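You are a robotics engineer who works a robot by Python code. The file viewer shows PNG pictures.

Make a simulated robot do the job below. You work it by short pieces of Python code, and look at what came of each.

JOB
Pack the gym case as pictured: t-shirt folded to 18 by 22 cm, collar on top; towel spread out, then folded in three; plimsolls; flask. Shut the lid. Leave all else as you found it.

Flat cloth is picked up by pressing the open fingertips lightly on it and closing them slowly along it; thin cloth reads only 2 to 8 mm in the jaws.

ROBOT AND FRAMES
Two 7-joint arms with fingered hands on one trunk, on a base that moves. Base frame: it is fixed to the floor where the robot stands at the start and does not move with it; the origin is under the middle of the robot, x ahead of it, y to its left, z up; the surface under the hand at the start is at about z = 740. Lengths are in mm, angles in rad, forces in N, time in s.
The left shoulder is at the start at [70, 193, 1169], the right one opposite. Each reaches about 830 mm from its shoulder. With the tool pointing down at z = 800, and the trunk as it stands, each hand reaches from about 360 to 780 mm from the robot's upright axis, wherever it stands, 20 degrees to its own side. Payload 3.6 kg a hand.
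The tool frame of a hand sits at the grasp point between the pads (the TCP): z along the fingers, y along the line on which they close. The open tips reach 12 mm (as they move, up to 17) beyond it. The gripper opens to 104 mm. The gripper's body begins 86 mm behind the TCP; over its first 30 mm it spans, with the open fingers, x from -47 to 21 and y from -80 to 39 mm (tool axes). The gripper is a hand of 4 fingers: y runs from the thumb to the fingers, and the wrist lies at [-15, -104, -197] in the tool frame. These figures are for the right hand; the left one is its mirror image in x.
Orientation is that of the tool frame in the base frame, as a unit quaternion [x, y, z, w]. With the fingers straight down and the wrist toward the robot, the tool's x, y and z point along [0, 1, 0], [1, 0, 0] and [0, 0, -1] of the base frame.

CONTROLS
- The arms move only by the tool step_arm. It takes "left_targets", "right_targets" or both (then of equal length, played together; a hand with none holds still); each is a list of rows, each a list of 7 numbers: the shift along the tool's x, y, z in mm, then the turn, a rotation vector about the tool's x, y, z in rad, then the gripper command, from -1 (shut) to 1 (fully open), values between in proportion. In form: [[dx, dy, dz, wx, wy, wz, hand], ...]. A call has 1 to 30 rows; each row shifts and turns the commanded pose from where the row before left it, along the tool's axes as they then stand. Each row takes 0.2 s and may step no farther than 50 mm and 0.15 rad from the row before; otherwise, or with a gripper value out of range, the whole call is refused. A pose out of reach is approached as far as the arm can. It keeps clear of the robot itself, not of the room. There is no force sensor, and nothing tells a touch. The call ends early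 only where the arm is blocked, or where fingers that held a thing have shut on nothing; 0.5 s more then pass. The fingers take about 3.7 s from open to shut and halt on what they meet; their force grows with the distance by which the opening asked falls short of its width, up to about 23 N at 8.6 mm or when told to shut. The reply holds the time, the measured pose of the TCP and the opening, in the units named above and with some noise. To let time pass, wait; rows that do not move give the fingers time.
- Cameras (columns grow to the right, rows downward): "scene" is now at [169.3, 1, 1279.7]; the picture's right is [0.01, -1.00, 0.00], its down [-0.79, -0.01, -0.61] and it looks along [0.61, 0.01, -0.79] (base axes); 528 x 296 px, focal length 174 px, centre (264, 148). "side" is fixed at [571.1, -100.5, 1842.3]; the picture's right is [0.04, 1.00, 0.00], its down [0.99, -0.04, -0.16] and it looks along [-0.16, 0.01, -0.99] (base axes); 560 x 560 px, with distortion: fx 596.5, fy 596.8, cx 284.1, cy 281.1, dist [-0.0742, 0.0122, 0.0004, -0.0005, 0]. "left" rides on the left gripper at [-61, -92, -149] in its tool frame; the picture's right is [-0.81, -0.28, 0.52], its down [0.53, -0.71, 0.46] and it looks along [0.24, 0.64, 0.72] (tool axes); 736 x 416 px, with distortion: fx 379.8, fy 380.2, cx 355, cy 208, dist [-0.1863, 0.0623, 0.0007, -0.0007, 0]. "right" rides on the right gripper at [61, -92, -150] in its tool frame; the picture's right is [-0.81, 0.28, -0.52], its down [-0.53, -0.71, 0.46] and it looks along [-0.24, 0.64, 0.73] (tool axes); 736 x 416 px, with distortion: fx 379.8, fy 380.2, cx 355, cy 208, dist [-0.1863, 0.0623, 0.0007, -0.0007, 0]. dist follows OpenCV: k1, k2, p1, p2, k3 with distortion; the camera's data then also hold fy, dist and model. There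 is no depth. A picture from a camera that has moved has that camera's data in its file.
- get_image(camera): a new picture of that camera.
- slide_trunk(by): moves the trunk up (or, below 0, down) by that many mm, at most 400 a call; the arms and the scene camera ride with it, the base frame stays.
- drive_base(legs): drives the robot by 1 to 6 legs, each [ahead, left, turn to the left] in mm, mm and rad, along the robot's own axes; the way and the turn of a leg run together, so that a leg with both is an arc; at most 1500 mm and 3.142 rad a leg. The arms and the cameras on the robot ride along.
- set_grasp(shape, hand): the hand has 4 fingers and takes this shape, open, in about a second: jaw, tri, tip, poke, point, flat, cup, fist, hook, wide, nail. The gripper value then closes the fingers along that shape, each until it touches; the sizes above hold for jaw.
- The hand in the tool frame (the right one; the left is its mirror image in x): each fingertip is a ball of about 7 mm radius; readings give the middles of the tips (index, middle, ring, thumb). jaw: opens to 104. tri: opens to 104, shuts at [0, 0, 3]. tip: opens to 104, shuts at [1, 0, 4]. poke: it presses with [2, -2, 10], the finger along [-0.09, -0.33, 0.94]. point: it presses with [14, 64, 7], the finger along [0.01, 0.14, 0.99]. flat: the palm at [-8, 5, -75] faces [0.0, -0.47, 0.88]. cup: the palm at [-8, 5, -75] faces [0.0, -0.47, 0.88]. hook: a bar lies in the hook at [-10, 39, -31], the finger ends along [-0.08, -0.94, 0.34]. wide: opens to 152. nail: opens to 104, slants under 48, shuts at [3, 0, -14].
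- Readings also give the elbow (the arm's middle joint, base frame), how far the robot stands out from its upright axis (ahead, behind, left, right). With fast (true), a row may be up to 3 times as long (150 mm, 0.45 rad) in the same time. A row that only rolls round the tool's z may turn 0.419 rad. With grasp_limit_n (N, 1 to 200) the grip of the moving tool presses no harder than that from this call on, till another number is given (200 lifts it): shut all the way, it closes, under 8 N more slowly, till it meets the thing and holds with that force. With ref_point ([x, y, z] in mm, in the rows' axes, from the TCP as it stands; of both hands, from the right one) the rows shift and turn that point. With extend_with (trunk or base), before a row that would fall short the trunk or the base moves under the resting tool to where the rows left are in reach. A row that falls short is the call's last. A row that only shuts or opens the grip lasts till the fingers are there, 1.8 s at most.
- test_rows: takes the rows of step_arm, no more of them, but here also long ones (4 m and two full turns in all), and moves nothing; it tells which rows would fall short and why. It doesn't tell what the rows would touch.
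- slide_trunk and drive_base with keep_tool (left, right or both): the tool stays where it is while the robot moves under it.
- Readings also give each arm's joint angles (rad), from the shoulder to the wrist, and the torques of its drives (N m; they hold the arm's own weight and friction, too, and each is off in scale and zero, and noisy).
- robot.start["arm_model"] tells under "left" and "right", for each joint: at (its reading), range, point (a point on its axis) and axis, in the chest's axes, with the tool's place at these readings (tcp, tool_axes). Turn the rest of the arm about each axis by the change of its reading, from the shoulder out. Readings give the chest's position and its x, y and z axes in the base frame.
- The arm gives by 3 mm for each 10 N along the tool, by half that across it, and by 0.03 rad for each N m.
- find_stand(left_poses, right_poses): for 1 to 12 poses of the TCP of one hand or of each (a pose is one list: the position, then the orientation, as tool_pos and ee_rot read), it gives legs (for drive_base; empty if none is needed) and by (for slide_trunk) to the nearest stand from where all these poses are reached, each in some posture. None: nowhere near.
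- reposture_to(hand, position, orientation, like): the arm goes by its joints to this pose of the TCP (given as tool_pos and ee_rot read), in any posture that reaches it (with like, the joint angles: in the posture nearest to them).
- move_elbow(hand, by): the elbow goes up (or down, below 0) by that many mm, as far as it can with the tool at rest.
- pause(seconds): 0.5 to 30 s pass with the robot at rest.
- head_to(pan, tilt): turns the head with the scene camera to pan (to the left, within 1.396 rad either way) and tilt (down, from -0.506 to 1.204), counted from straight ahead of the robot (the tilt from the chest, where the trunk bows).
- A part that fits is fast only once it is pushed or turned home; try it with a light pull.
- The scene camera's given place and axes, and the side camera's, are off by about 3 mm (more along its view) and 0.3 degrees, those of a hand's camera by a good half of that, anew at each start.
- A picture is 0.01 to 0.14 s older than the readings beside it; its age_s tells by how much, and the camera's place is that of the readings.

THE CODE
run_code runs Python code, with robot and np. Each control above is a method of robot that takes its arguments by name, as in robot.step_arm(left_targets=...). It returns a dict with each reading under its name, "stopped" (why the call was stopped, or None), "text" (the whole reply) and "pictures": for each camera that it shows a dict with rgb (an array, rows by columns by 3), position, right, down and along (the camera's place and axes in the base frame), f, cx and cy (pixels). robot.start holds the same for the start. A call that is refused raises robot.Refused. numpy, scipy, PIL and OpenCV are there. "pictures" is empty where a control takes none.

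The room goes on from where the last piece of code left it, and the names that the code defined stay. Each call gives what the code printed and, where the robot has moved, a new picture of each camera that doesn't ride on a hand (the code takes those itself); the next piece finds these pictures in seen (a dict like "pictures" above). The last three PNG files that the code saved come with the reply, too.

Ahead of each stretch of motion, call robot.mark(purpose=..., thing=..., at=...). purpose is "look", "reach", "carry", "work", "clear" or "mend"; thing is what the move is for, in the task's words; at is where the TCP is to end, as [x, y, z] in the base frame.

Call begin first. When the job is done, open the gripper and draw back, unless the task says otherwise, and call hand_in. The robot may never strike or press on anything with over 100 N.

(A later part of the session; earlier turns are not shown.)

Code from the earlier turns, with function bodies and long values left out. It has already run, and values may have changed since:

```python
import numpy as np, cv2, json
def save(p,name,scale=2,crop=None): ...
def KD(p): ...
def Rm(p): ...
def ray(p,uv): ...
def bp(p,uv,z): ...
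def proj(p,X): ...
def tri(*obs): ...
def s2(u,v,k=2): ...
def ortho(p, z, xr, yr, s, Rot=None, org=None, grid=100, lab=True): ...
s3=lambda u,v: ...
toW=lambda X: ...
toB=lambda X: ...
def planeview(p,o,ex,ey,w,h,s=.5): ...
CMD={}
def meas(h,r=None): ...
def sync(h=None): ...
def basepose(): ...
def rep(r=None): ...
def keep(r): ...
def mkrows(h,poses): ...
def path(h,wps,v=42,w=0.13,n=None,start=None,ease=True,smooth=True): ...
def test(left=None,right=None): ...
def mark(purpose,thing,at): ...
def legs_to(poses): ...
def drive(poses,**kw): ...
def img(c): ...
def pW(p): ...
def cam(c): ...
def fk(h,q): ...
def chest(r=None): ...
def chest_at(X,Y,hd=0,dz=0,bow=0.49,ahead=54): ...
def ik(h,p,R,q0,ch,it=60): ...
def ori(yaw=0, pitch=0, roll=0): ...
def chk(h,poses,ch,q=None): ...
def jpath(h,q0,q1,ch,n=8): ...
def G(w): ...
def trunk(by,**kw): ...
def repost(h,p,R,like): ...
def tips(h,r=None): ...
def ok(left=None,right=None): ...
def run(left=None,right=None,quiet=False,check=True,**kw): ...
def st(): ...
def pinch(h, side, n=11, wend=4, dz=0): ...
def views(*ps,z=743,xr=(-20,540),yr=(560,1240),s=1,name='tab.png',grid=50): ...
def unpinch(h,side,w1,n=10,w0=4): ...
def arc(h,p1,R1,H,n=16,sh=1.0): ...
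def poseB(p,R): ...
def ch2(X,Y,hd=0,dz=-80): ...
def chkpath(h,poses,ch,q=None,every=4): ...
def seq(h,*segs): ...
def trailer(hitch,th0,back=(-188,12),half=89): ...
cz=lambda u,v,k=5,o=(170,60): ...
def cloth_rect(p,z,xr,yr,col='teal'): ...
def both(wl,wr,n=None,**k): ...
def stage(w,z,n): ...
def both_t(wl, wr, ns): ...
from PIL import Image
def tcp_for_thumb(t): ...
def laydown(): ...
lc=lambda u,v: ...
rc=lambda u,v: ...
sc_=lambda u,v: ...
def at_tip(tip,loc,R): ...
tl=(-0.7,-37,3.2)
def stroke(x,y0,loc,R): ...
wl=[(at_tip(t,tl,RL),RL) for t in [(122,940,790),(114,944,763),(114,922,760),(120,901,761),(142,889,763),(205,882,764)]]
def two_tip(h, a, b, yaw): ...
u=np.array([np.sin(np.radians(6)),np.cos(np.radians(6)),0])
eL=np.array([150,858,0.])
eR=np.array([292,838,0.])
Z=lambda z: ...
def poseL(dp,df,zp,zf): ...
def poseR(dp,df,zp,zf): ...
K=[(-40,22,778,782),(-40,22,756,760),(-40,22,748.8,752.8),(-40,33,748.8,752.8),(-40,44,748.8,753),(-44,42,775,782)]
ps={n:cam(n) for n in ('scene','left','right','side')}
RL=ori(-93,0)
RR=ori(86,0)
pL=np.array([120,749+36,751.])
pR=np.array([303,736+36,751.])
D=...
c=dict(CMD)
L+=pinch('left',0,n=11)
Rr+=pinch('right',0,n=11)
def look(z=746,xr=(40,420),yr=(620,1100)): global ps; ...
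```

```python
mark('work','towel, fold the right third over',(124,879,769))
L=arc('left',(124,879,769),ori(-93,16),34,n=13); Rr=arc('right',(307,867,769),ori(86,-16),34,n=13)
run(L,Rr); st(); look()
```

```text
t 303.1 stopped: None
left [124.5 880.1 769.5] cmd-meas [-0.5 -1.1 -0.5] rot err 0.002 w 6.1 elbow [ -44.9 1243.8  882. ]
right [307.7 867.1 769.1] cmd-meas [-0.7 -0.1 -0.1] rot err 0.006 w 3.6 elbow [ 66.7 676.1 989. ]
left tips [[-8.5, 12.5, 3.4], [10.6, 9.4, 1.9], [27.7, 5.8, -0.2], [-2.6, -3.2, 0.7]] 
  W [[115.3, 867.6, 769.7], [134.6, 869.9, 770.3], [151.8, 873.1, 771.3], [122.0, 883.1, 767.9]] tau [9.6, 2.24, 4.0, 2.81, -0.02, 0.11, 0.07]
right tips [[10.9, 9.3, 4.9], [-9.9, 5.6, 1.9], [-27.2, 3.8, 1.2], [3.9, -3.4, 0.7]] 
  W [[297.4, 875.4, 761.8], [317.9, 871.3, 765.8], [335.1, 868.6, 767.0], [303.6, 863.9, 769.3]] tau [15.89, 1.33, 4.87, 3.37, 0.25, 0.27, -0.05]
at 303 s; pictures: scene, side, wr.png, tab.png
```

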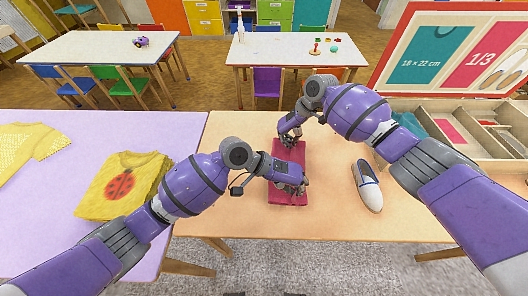

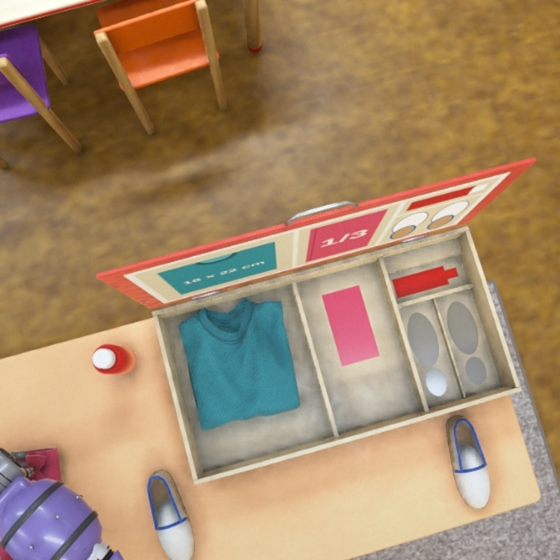

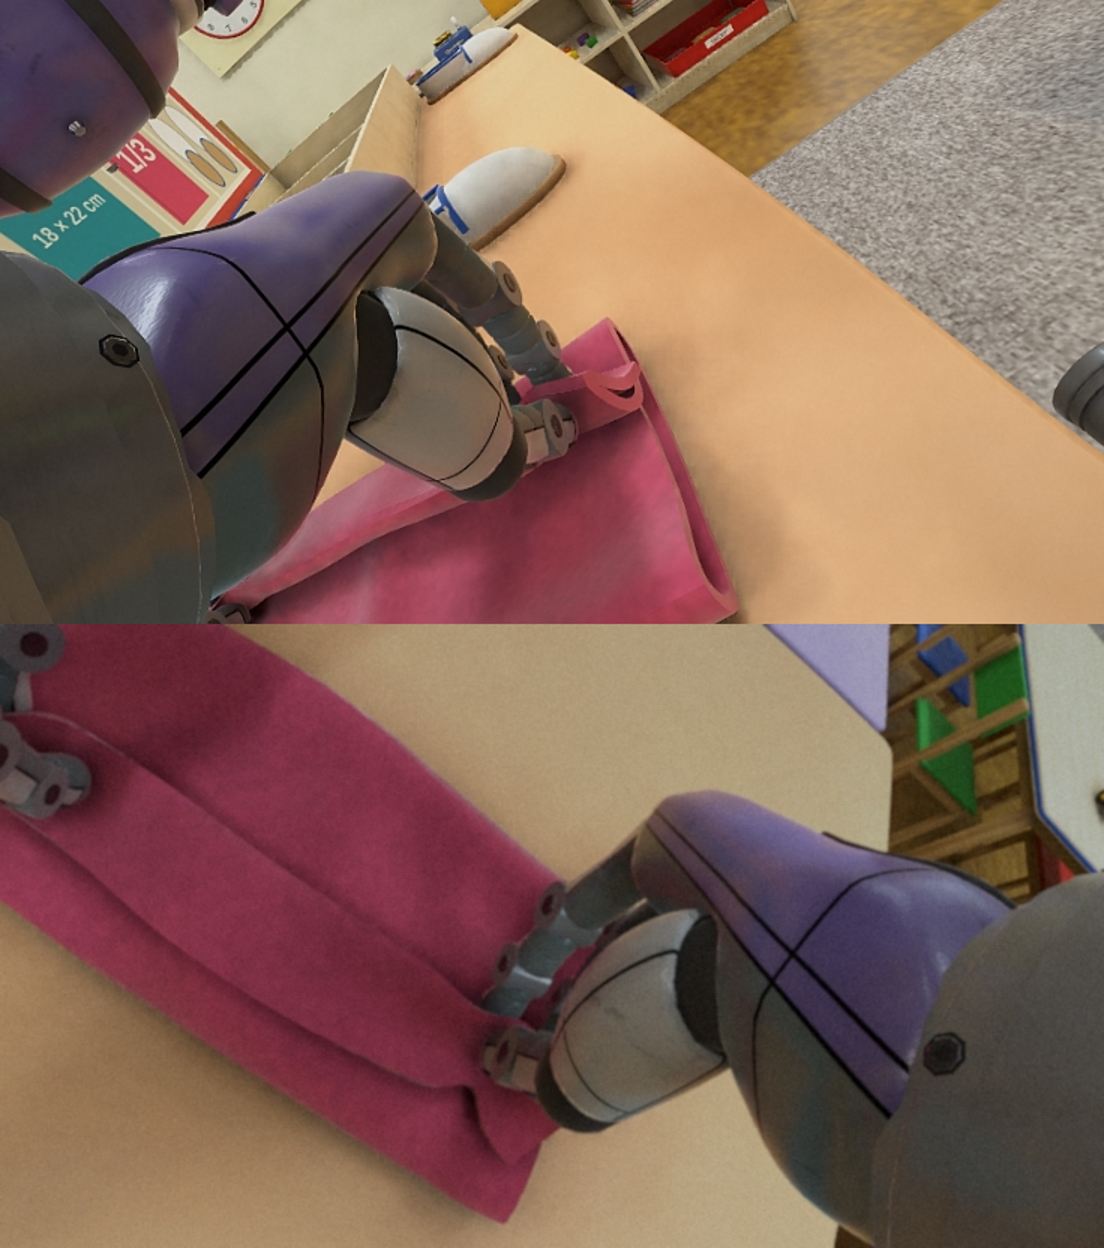

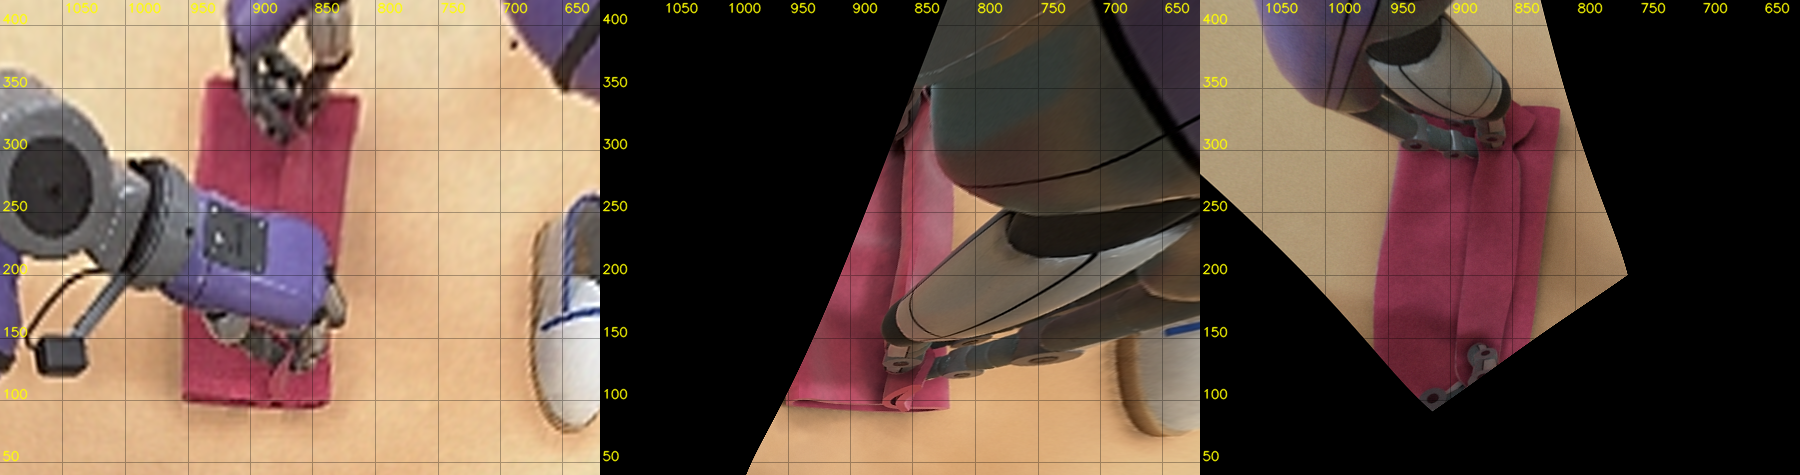

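```python
RL=ori(-94,4); RR=ori(85,-4)
L=path('left',[((125,884,771),RL)],n=3); Rr=path('right',[((308,880,772),RR)],n=3)
c=dict(CMD); CMD['left']=list(L[-1]); CMD['right']=list(Rr[-1]); L+=unpinch('left',-1,54,n=9); Rr+=unpinch('right',1,54,n=9); CMD.update(c)
print(L[-1][0],Rr[-1][0])
run(L,Rr); st(); look()
```

```text
[123.3 859.1 771. ] [305.8 855.1 772. ]
t 306.1 stopped: None
left [123.8 858.8 770.2] cmd-meas [-0.6  0.2  0.8] rot err 0.009 w 52.6 elbow [ -10.3 1207.8  894. ]
right [305.9 854.9 771.9] cmd-meas [-0.1  0.2  0.1] rot err 0.008 w 51.8 elbow [ 47.3 651.  976. ]
left tips [[-6.4, 33.7, 3.9], [10.6, 34.2, 4.2], [27.7, 34.7, -0.5], [1.3, -35.6, 2.9]] 
  W [[115.1, 825.5, 768.6], [132.0, 823.8, 768.2], [149.1, 822.4, 772.8], [127.5, 894.0, 765.0]] tau [11.36, 1.39, 4.85, 2.88, 0.13, 0.38, 0.0]
right tips [[5.7, 34.3, 3.3], [-10.1, 33.9, 4.3], [-26.9, 33.8, 0.4], [-0.5, -34.1, 2.2]] 
  W [[303.0, 889.2, 766.1], [318.7, 887.5, 765.1], [335.5, 886.3, 769.0], [303.6, 820.8, 772.2]] tau [16.21, 2.37, 4.44, 4.0, 0.53, 0.22, 0.0]
at 306 s; pictures: scene, side, wr.png, tab.png
```

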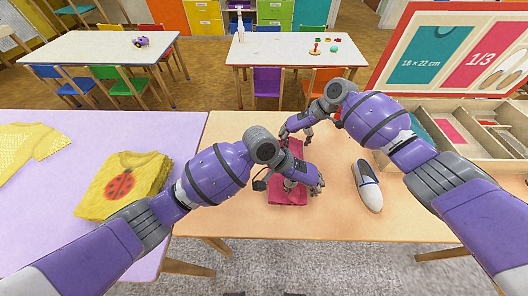

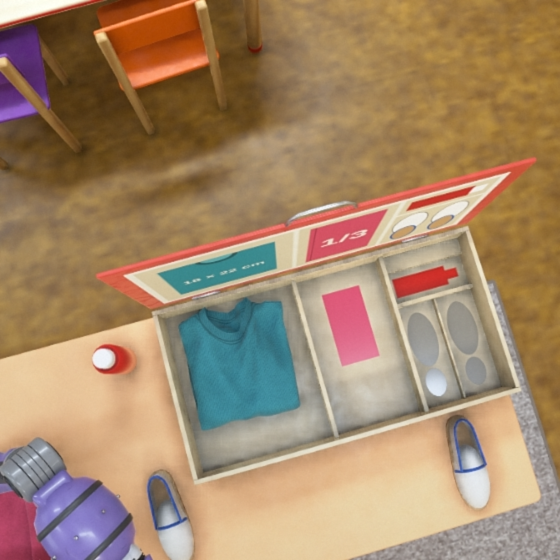

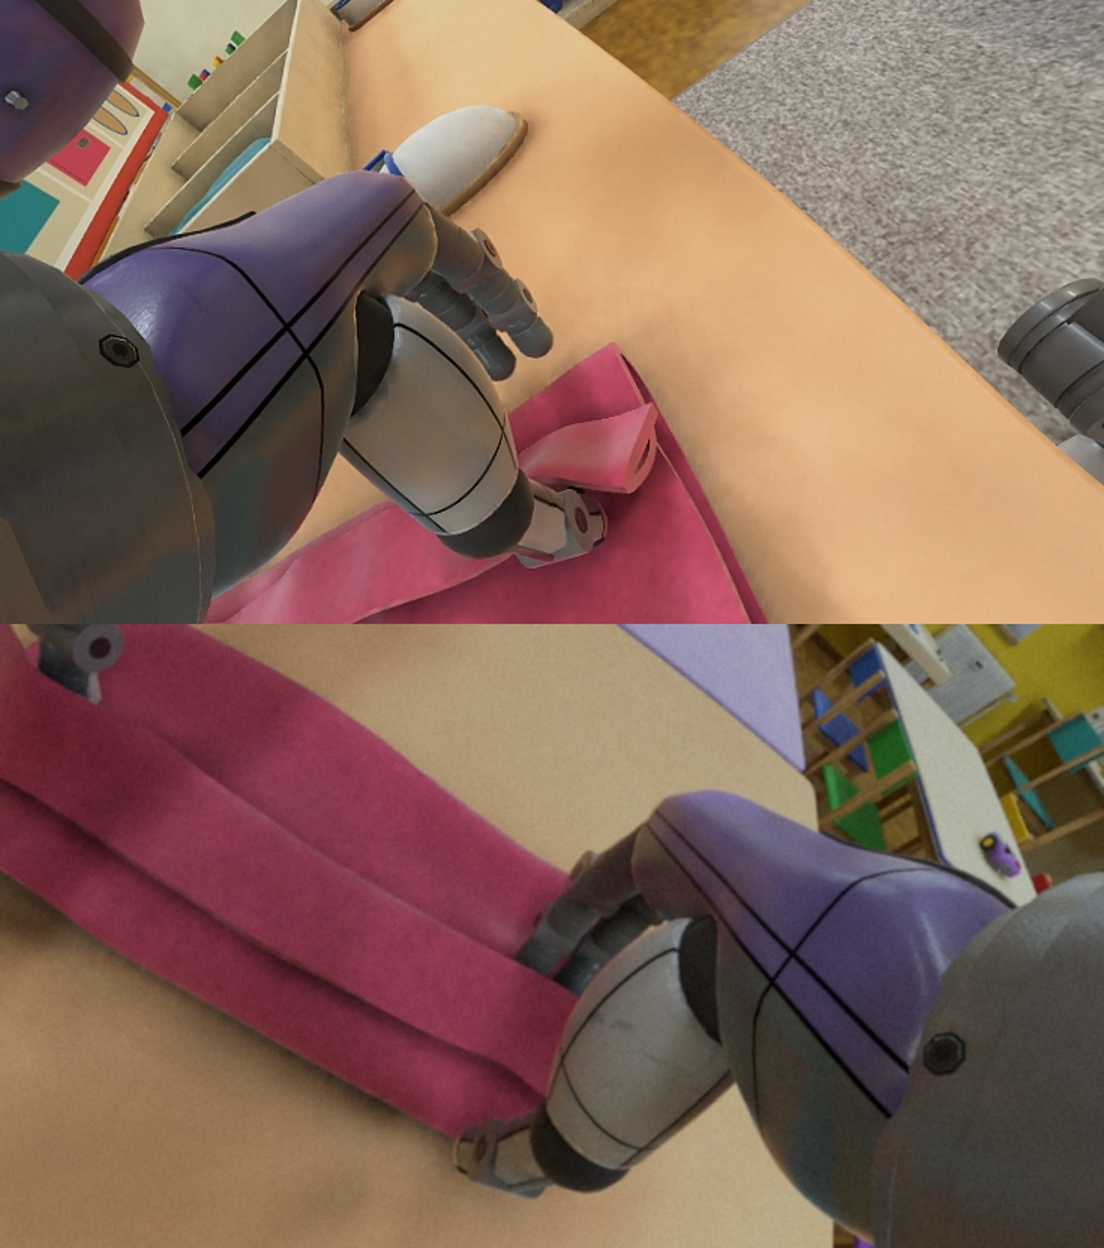

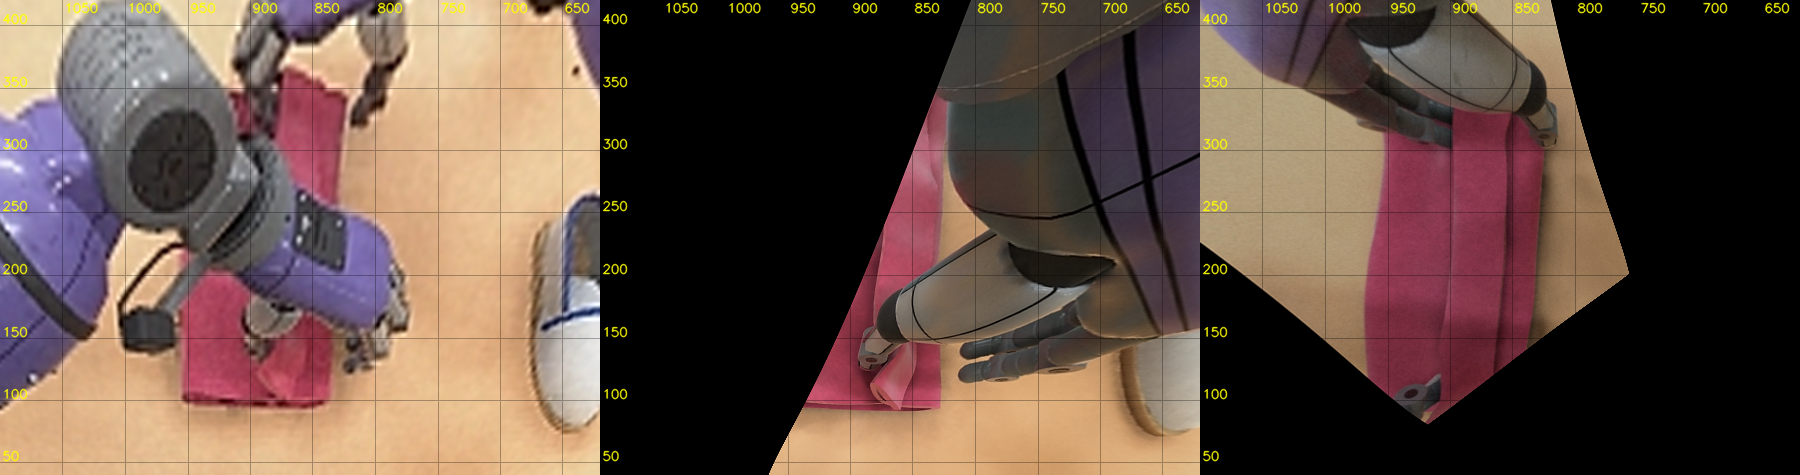

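```python
u=np.array([np.sin(np.radians(4)),np.cos(np.radians(4)),0])
eL=np.array([146,835,0.]); eR=np.array([286,825,0.])
def poseL(dp,df,zp,zf): return two_tip('left',eL+u*df+Z(zf),eL+u*dp+Z(zp),-94)
def poseR(dp,df,zp,zf): return two_tip('right',eR+u*dp+Z(zp),eR+u*df+Z(zf),85)
mark('work','towel, roll out the lip of the second fold',poseL(7,32,780,783)[0])
D=both_t([(CMD['left'][0]+[6,3,18],ori(-94,-2),G(52)),poseL(7,34,786,789)],[(CMD['right'][0]+[-6,2,18],ori(85,2),G(52)),poseR(7,34,786,789)],[3,6])
run(**D); st(); look(z=756)
```

```text
t 308.4 stopped: None
left [147.7 855.  789.9] cmd-meas [-0.3 -0.2  1.2] rot err 0.003 w 14.0 elbow [  24.9 1178.8  917. ]
right [288.1 844.6 790.7] cmd-meas [-0.7  0.7  0.4] rot err 0.005 w 15.1 elbow [ 19.7 617.5 965. ]
left tips [[-6.0, 13.0, 4.2], [10.7, 12.4, 3.9], [28.2, 14.2, -0.2], [0.7, -15.0, 3.5]] 
  W [[140.8, 842.9, 784.6], [157.5, 842.3, 784.9], [174.8, 839.0, 788.8], [149.4, 870.2, 787.7]] tau [12.71, 0.17, 5.14, 3.08, -0.09, 0.46, -0.08]
right tips [[6.2, 13.6, 3.9], [-10.8, 13.3, 4.3], [-26.9, 13.8, -1.0], [0.4, -16.9, 2.5]] 
  W [[283.1, 859.0, 788.6], [300.0, 857.4, 788.2], [316.1, 855.8, 793.5], [286.4, 828.2, 786.0]] tau [15.31, 3.22, 4.36, 3.15, 0.68, 0.22, -0.02]
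at 309 s; pictures: scene, side, wr.png, tab.png
```

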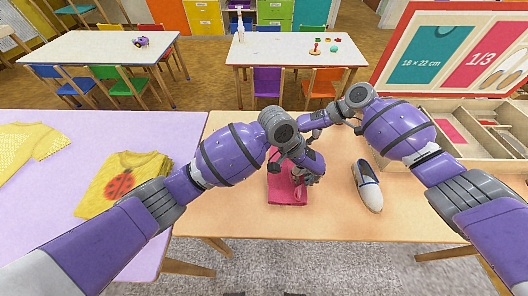

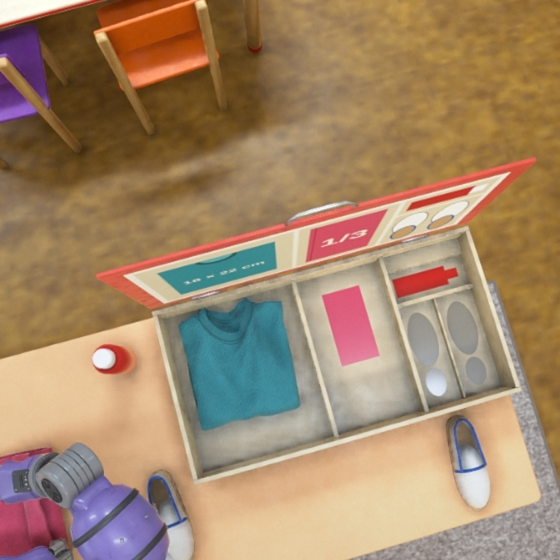

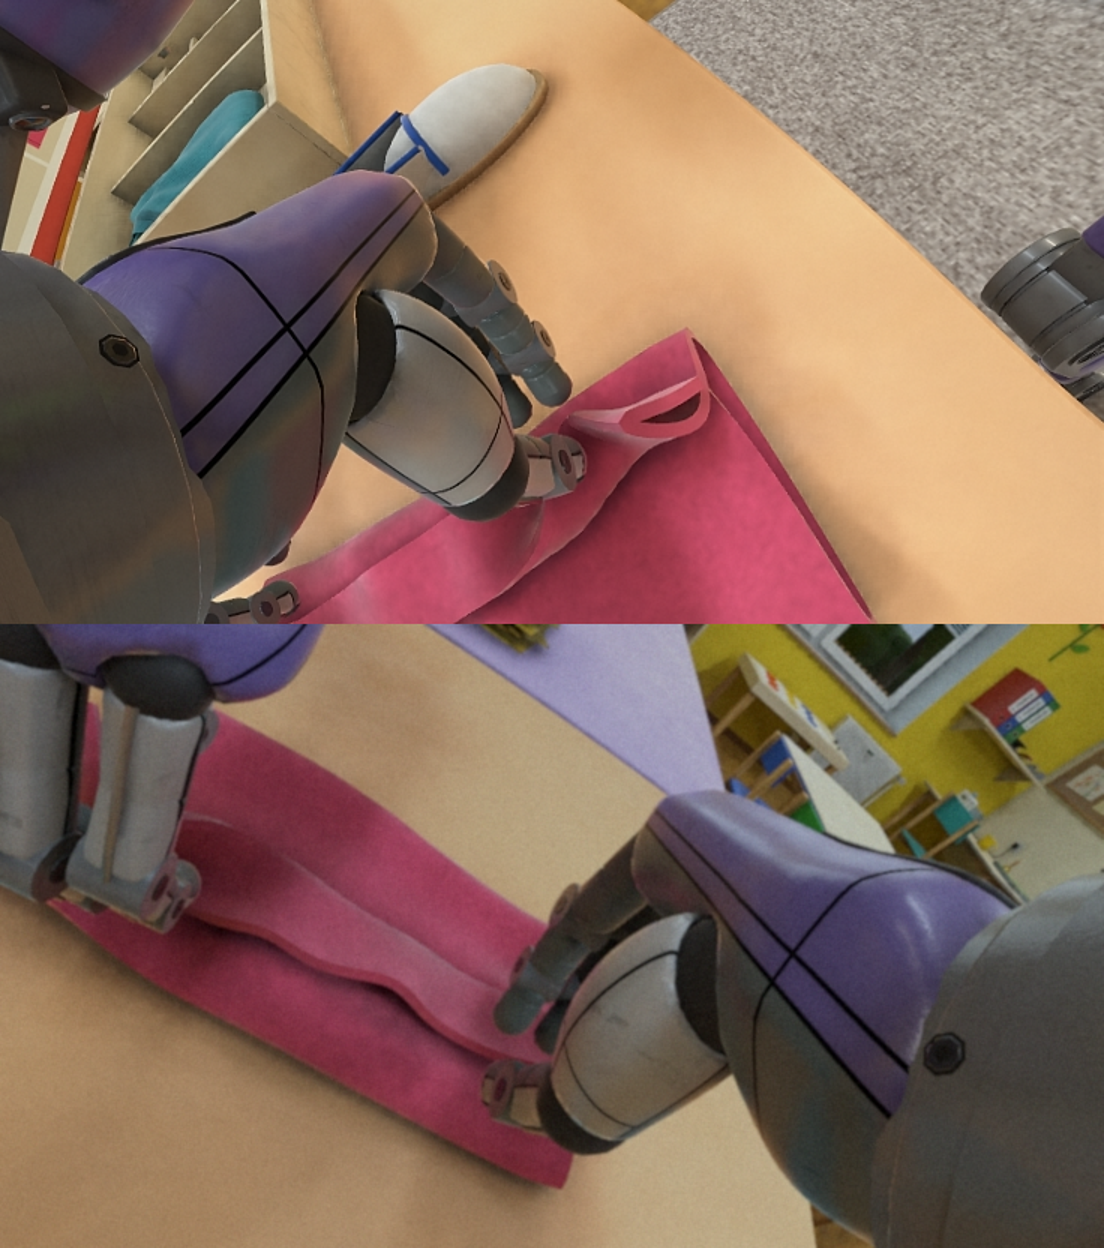

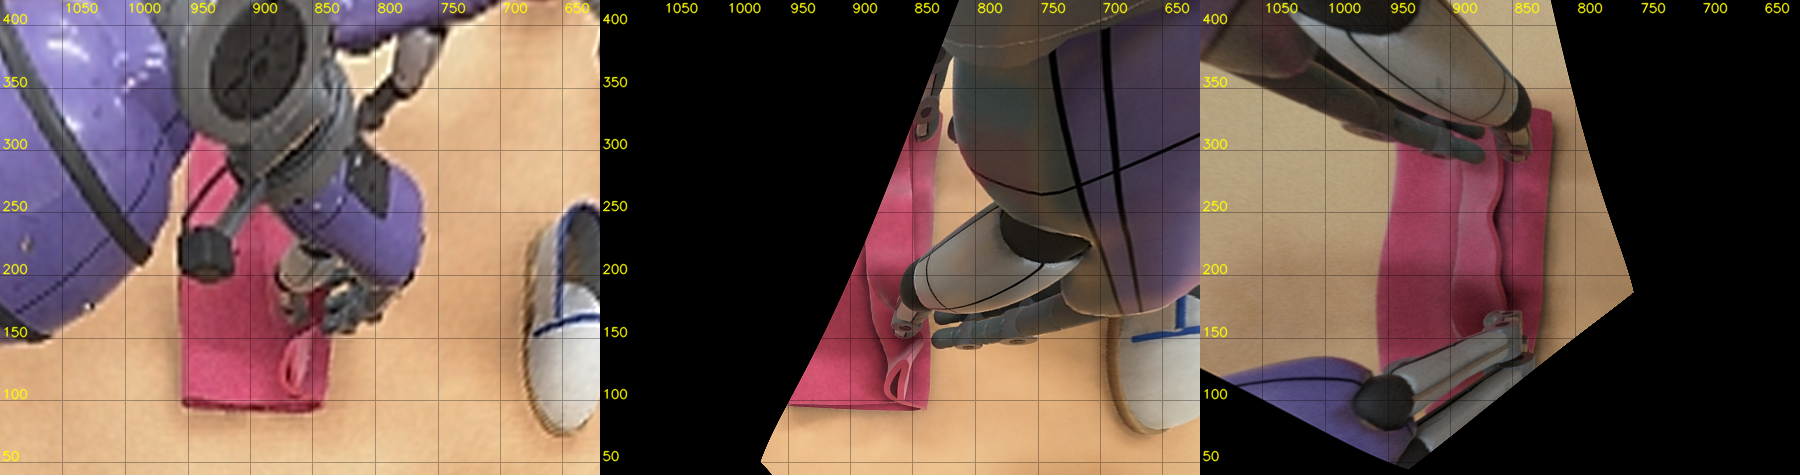

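```python
eR=np.array([272,825,0.]); eL=np.array([146,837,0.])
KR=[(8,39,768,773),(8,39,753.5,759.8),(8,62,753.5,759.8),(8,92,753.5,760),(8,108,754.5,768),(0,100,785,795)]
KL=[(3,38,796,800),(-2,42,797,801),(-6,45,797,801),(-10,48,797,801),(-12,48,797,801),(-12,48,797,801)]
D=both_t([poseL(*k) for k in KL],[poseR(*k) for k in KR],[3,3,4,5,3,3])
run(**D); look(z=756)
```

```text
t 313.3 stopped: None
left [147.4 854.8 801.8] cmd-meas [-0.2 -0.3  0.8] rot err 0.004 w 45.0 elbow [  25.6 1181.7  918. ]
right [275.9 875.1 793.3] cmd-meas [-0.4 -0.3  0.3] rot err 0.004 w 85.3 elbow [ 19.4 624.7 959. ]
at 313 s; pictures: scene, side, wr.png, tab.png
```

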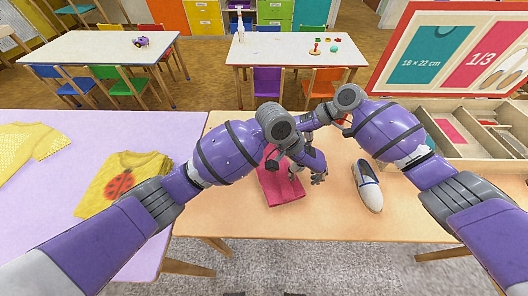

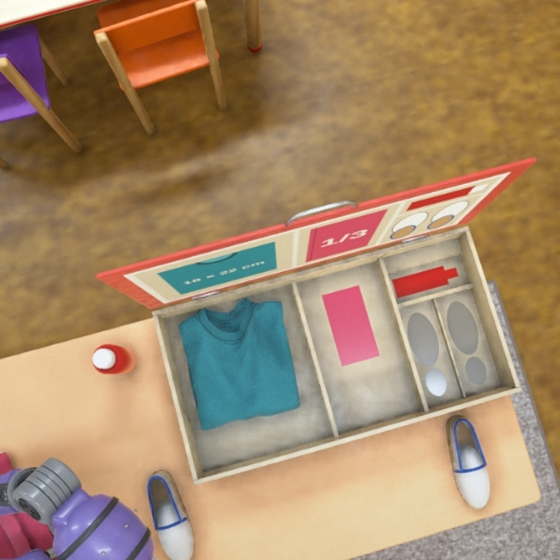

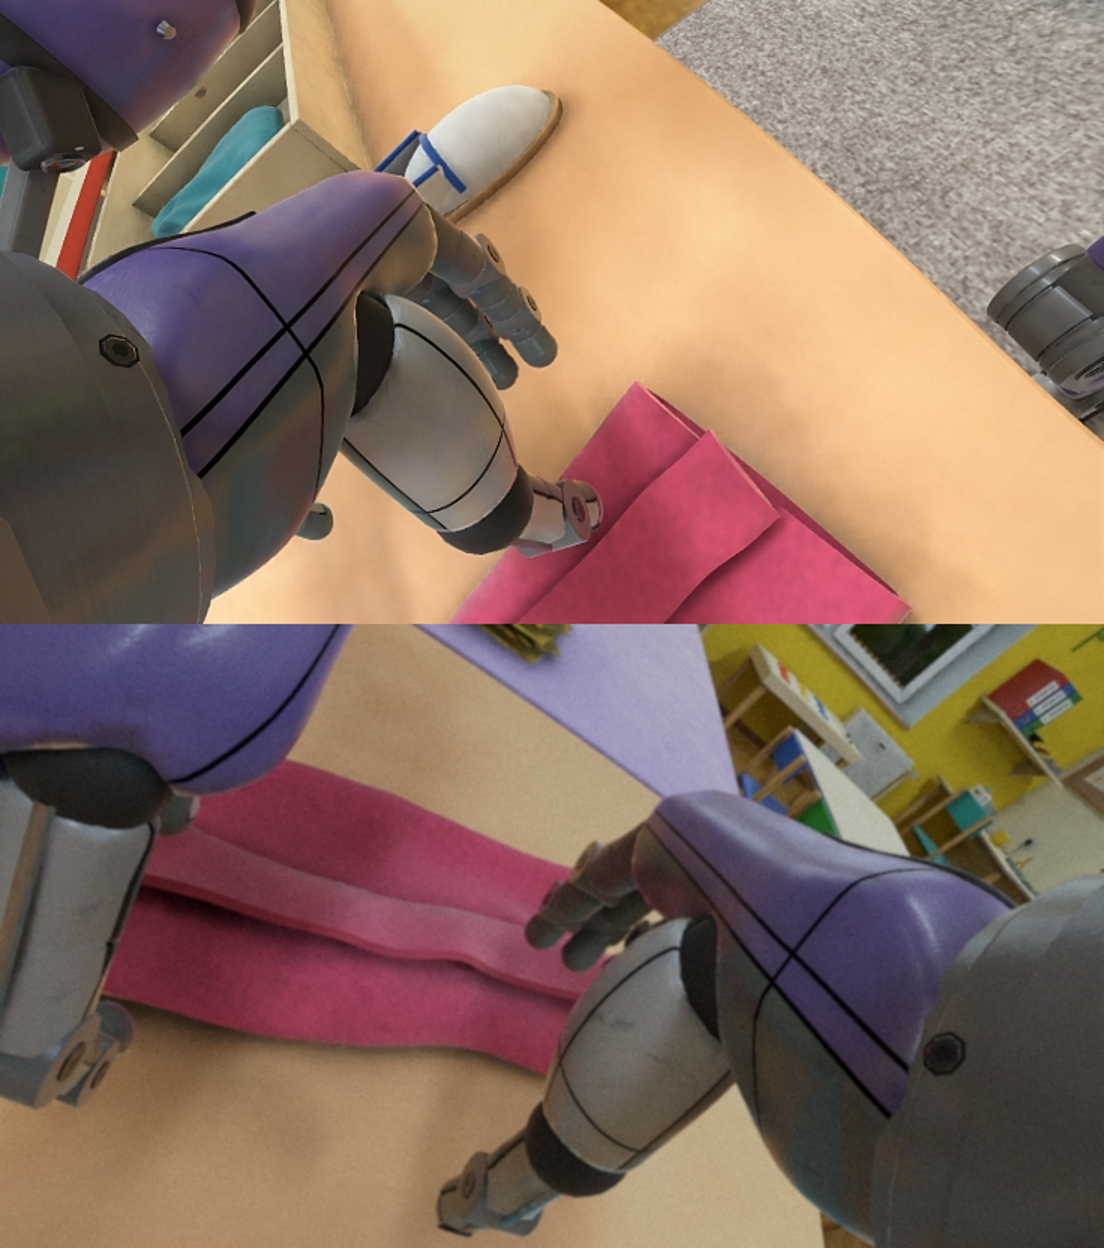

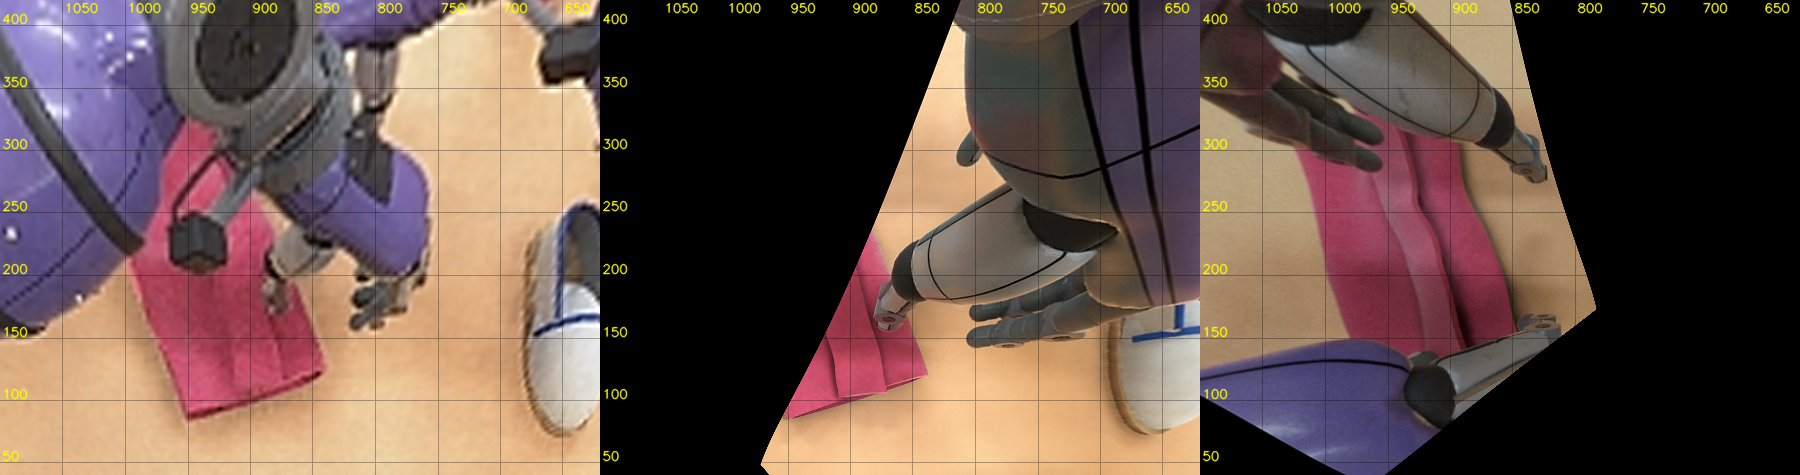

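```python
Image.fromarray(ps['left']['rgb'][240:416,290:620]).resize((1650,880),Image.BICUBIC).save('a.png')
im=ps['right']['rgb'][80:320,60:420].astype(float); im=np.clip(im*1.6,0,255).astype('u1')
Image.fromarray(im).resize((1800,1200),Image.BICUBIC).save('b.png')
Image.fromarray(ps['scene']['rgb'][150:215,250:310]).resize((960,1040),Image.BICUBIC).save('c.png')
for n in ('left','right','scene'): print(n,ps[n]['position'])
st()
```

```text
left [ 91.9 941.3 957.1]
right [205.3 773.3 931.8]
scene [ -87.6  962.2 1254.6]
left tips [[-6.2, 29.0, 4.0], [11.8, 30.2, 4.9], [27.6, 30.0, 1.4], [-0.6, -29.9, 3.4]] 
  W [[139.3, 826.6, 796.1], [157.2, 824.2, 795.1], [173.0, 823.2, 798.6], [148.8, 884.8, 800.2]] tau [11.9, 0.61, 5.66, 3.08, -0.05, 0.3, 0.01]
right tips [[6.2, 49.7, 3.9], [-10.8, 50.6, 4.0], [-27.5, 51.0, 0.0], [0.6, -51.1, 2.5]] 
  W [[273.9, 925.2, 794.7], [290.9, 924.7, 794.7], [307.5, 923.3, 798.8], [271.1, 824.7, 785.4]] tau [14.27, 3.82, 5.01, 4.32, 0.8, 0.31, 0.02]
at 313 s; pictures: a.png, b.png, c.png
```

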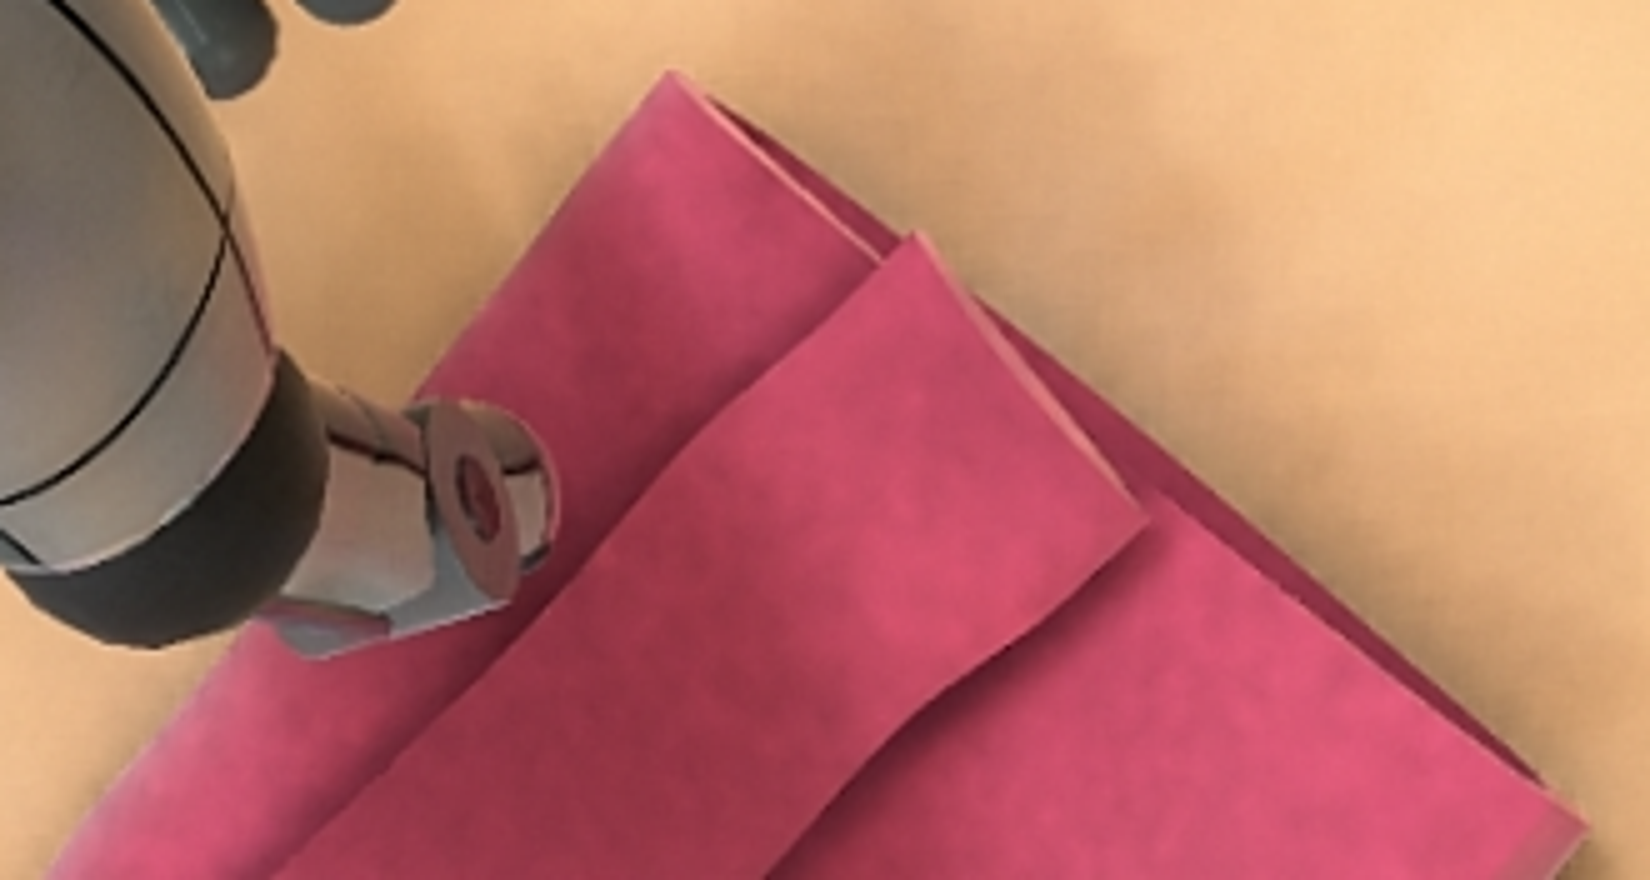

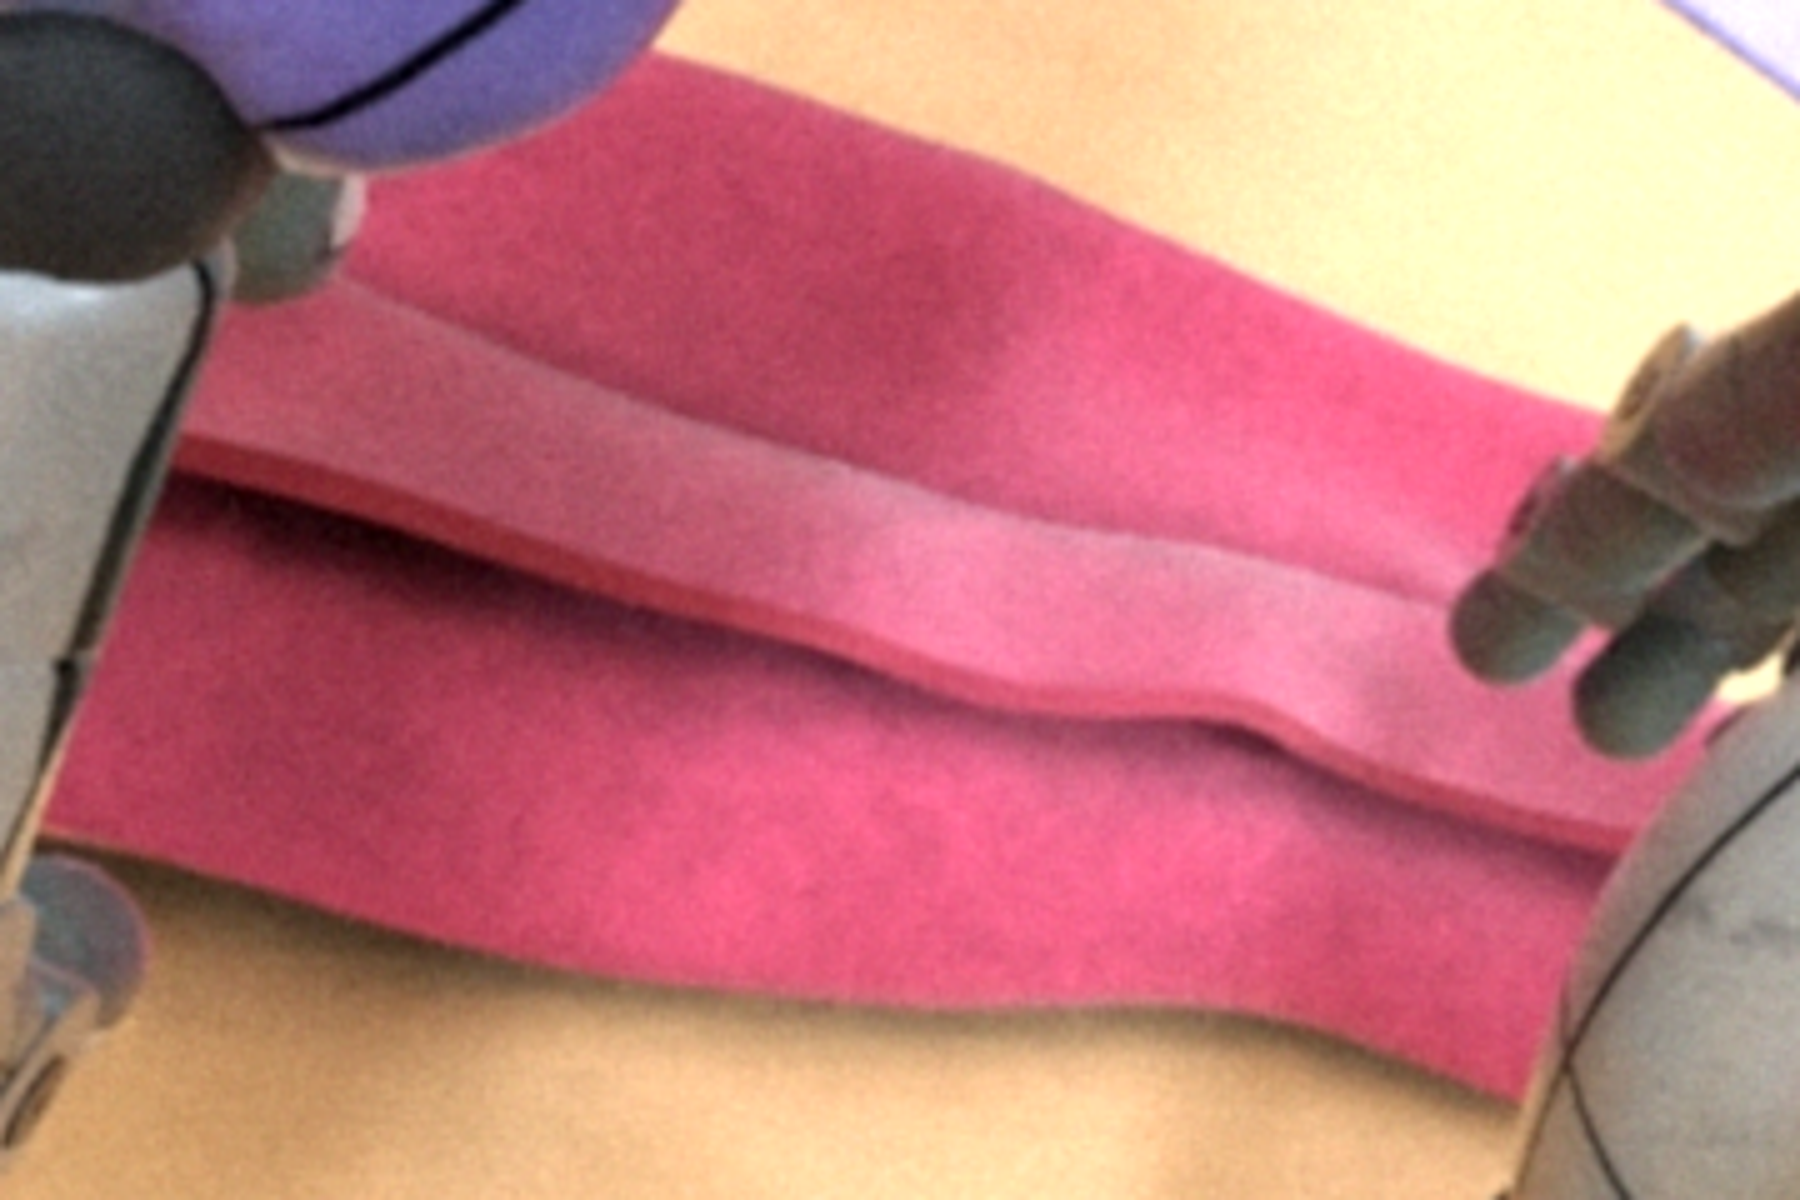

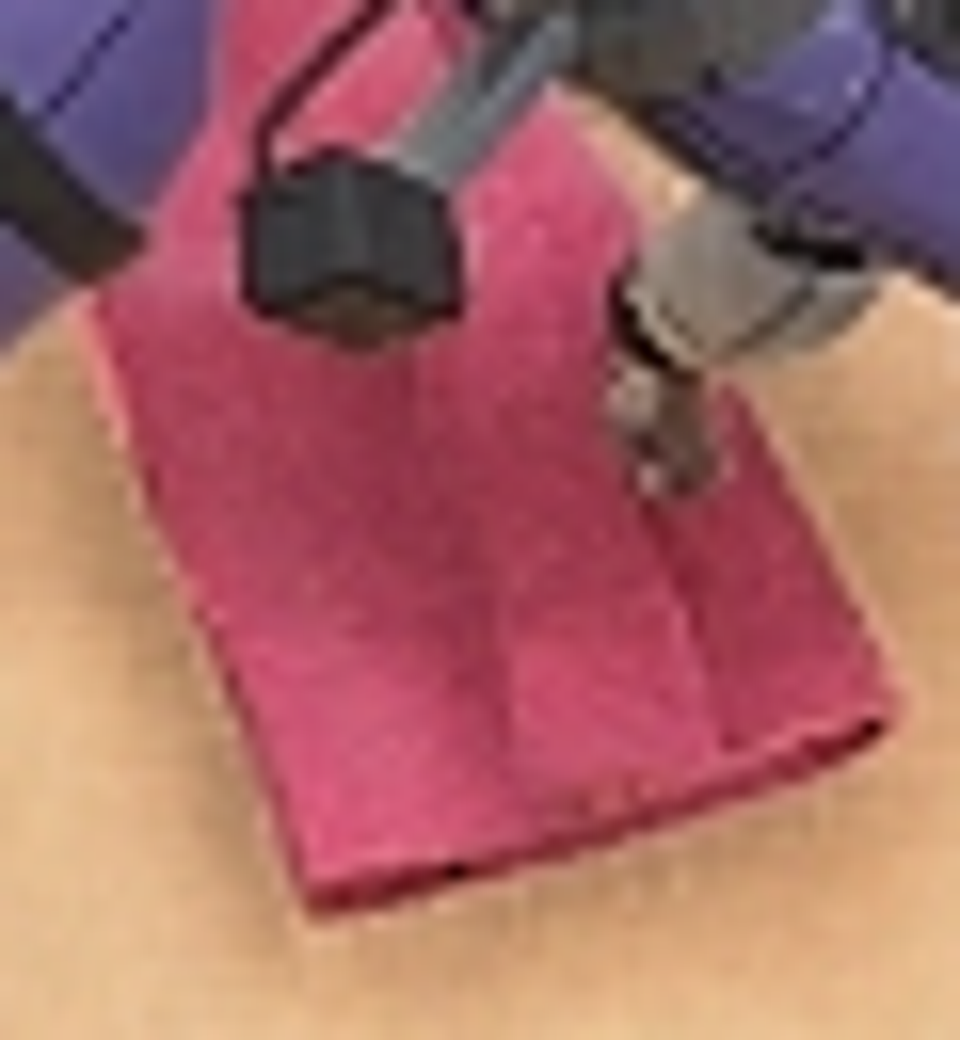

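```python
from scipy.interpolate import interp1d
def dens(P,n=200):
    P=np.array(P,float); t=np.r_[0,np.cumsum(np.linalg.norm(np.diff(P,axis=0),axis=1))]; return interp1d(t,P,axis=0)(np.linspace(0,t[-1],n))
def stereo(pa,A,pb,B):
    B=dens(B); out=[]
    for a in A:
        best=None
        for z in np.arange(740,800,.25):
            X_=bp(pa,a,z); d=np.linalg.norm(B-proj(pb,X_)[0],axis=1).min()
            if best is None or d<best[0]: best=(d,X_)
        print(best[1].round(1),round(best[0],2))
A=[cz(u_,v_,5,(60,80)) for u_,v_ in [(185,432),(300,450),(400,485),(500,522),(650,572),(800,612)]]
B=[cz(u_,v_,5,(290,240)) for u_,v_ in [(915,232),(800,328),(680,452),(590,555),(500,660),(390,765),(270,878)]]
print('lip edge'); stereo(ps['right'],A,ps['left'],B)
print('apex'); stereo(ps['right'],[cz(u_,v_,5,(60,80)) for u_,v_ in [(350,280),(500,345),(650,405)]],ps['left'],[cz(u_,v_,5,(290,240)) for u_,v_ in [(1148,518),(1030,632),(920,705),(770,875)]])
print('fold2'); stereo(ps['right'],[cz(u_,v_,5,(60,80)) for u_,v_ in [(40,830),(200,870),(400,930)]],ps['left'],[cz(u_,v_,5,(290,240)) for u_,v_ in [(668,70),(560,215),(420,390),(240,630),(45,878)]])
print('fold1',[bp(ps['right'],cz(u_,v_,5,(60,80)),752).round() for u_,v_ in [(655,50),(1020,175),(1450,365),(1600,412)]], bp(ps['left'],cz(1588,825,5,(290,240)),750))
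```

```text
lip edge
[145.1 883.4 768.2] 0.42
[154.9 887.  769.5] 0.11
[164.3 889.7 768.5] 0.44
[174.2 891.9 768. ] 0.46
[189.3 895.5 767.8] 0.32
[204.5 899.9 768. ] 8.44
apex
[143.4 917.4 759. ] 0.24
[159.7 923.1 755. ] 13.67
[177.  929.2 751.5] 46.3
fold2
[153.8 848.5 753.2] 0.15
[167.1 852.4 752. ] 0.27
[185.1 857.7 748.2] 0.05
fold1 [array([149., 985., 752.]), array([ 200., 1003.,  752.]), array([ 274., 1019.,  752.]), array([ 303., 1030.,  752.])] [ 84.3 951.3 750. ]
at 313 s; pictures: none, as the robot has not moved
```

```python
nn=np.array([-np.sin(np.radians(15)),np.cos(np.radians(15)),0]); ax=np.array([nn[1],-nn[0],0]); E=np.array([152,886,0.])
RL=ori(-75,-10,0); tf=(2.4,36.9,3.9)
print('tips z',[(RL@np.array(t)).round(1) for t in [(-6.3,37.3,3.8),(10.4,36.6,3.8),(28.1,36.5,0.1)]])
RL=ori(-75,-10,-4)
print('tips z',[(RL@np.array(t)).round(1) for t in [(-6.3,37.3,3.8),(10.4,36.6,3.8),(28.1,36.5,0.1)]])
```

```text
tips z [array([  3.3, -36.5, -10.2]), array([ 19.2, -31.5, -10.1]), array([ 36.4, -27.4,  -6.4])]
tips z [array([  3. , -36.6,  -9.8]), array([ 18.9, -31.4, -10.8]), array([ 36.3, -27.1,  -8.4])]
at 313 s; pictures: none, as the robot has not moved
```

```python
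RL=ori(-75,-10,-4)
K=[(-26,0,778),(-15,0,762.5),(-3,0,761.8),(2,0,768),(10,0,775),(24,2,776),(40,12,772),(46,55,771)]
wl=[(at_tip(E+nn*a+ax*b+Z(z),tf,RL),RL,G(60)) for a,b,z in K]
pr_=np.array([335,900,815.]); wr=[(pr_,ori(100,0),G(60))]*len(K)
wr[0]=((CMD['right'][0]+pr_)/2,ori(93,2),G(70))
D=both_t(wl,wr,[3,2,2,2,2,2,2,4])
run(**D); look(z=756)
```

```text
t 317.6 stopped: None
left [182.6 979.1 780.3] cmd-meas [-0.7 -0.6  1.1] rot err 0.007 w 58.7 elbow [   4.  1258.9  921. ]
right [335.5 900.  814.3] cmd-meas [-0.5  0.   0.7] rot err 0.005 w 60.1 elbow [  93.5  714.9 1018. ]
at 318 s; pictures: scene, side, wr.png, tab.png
```

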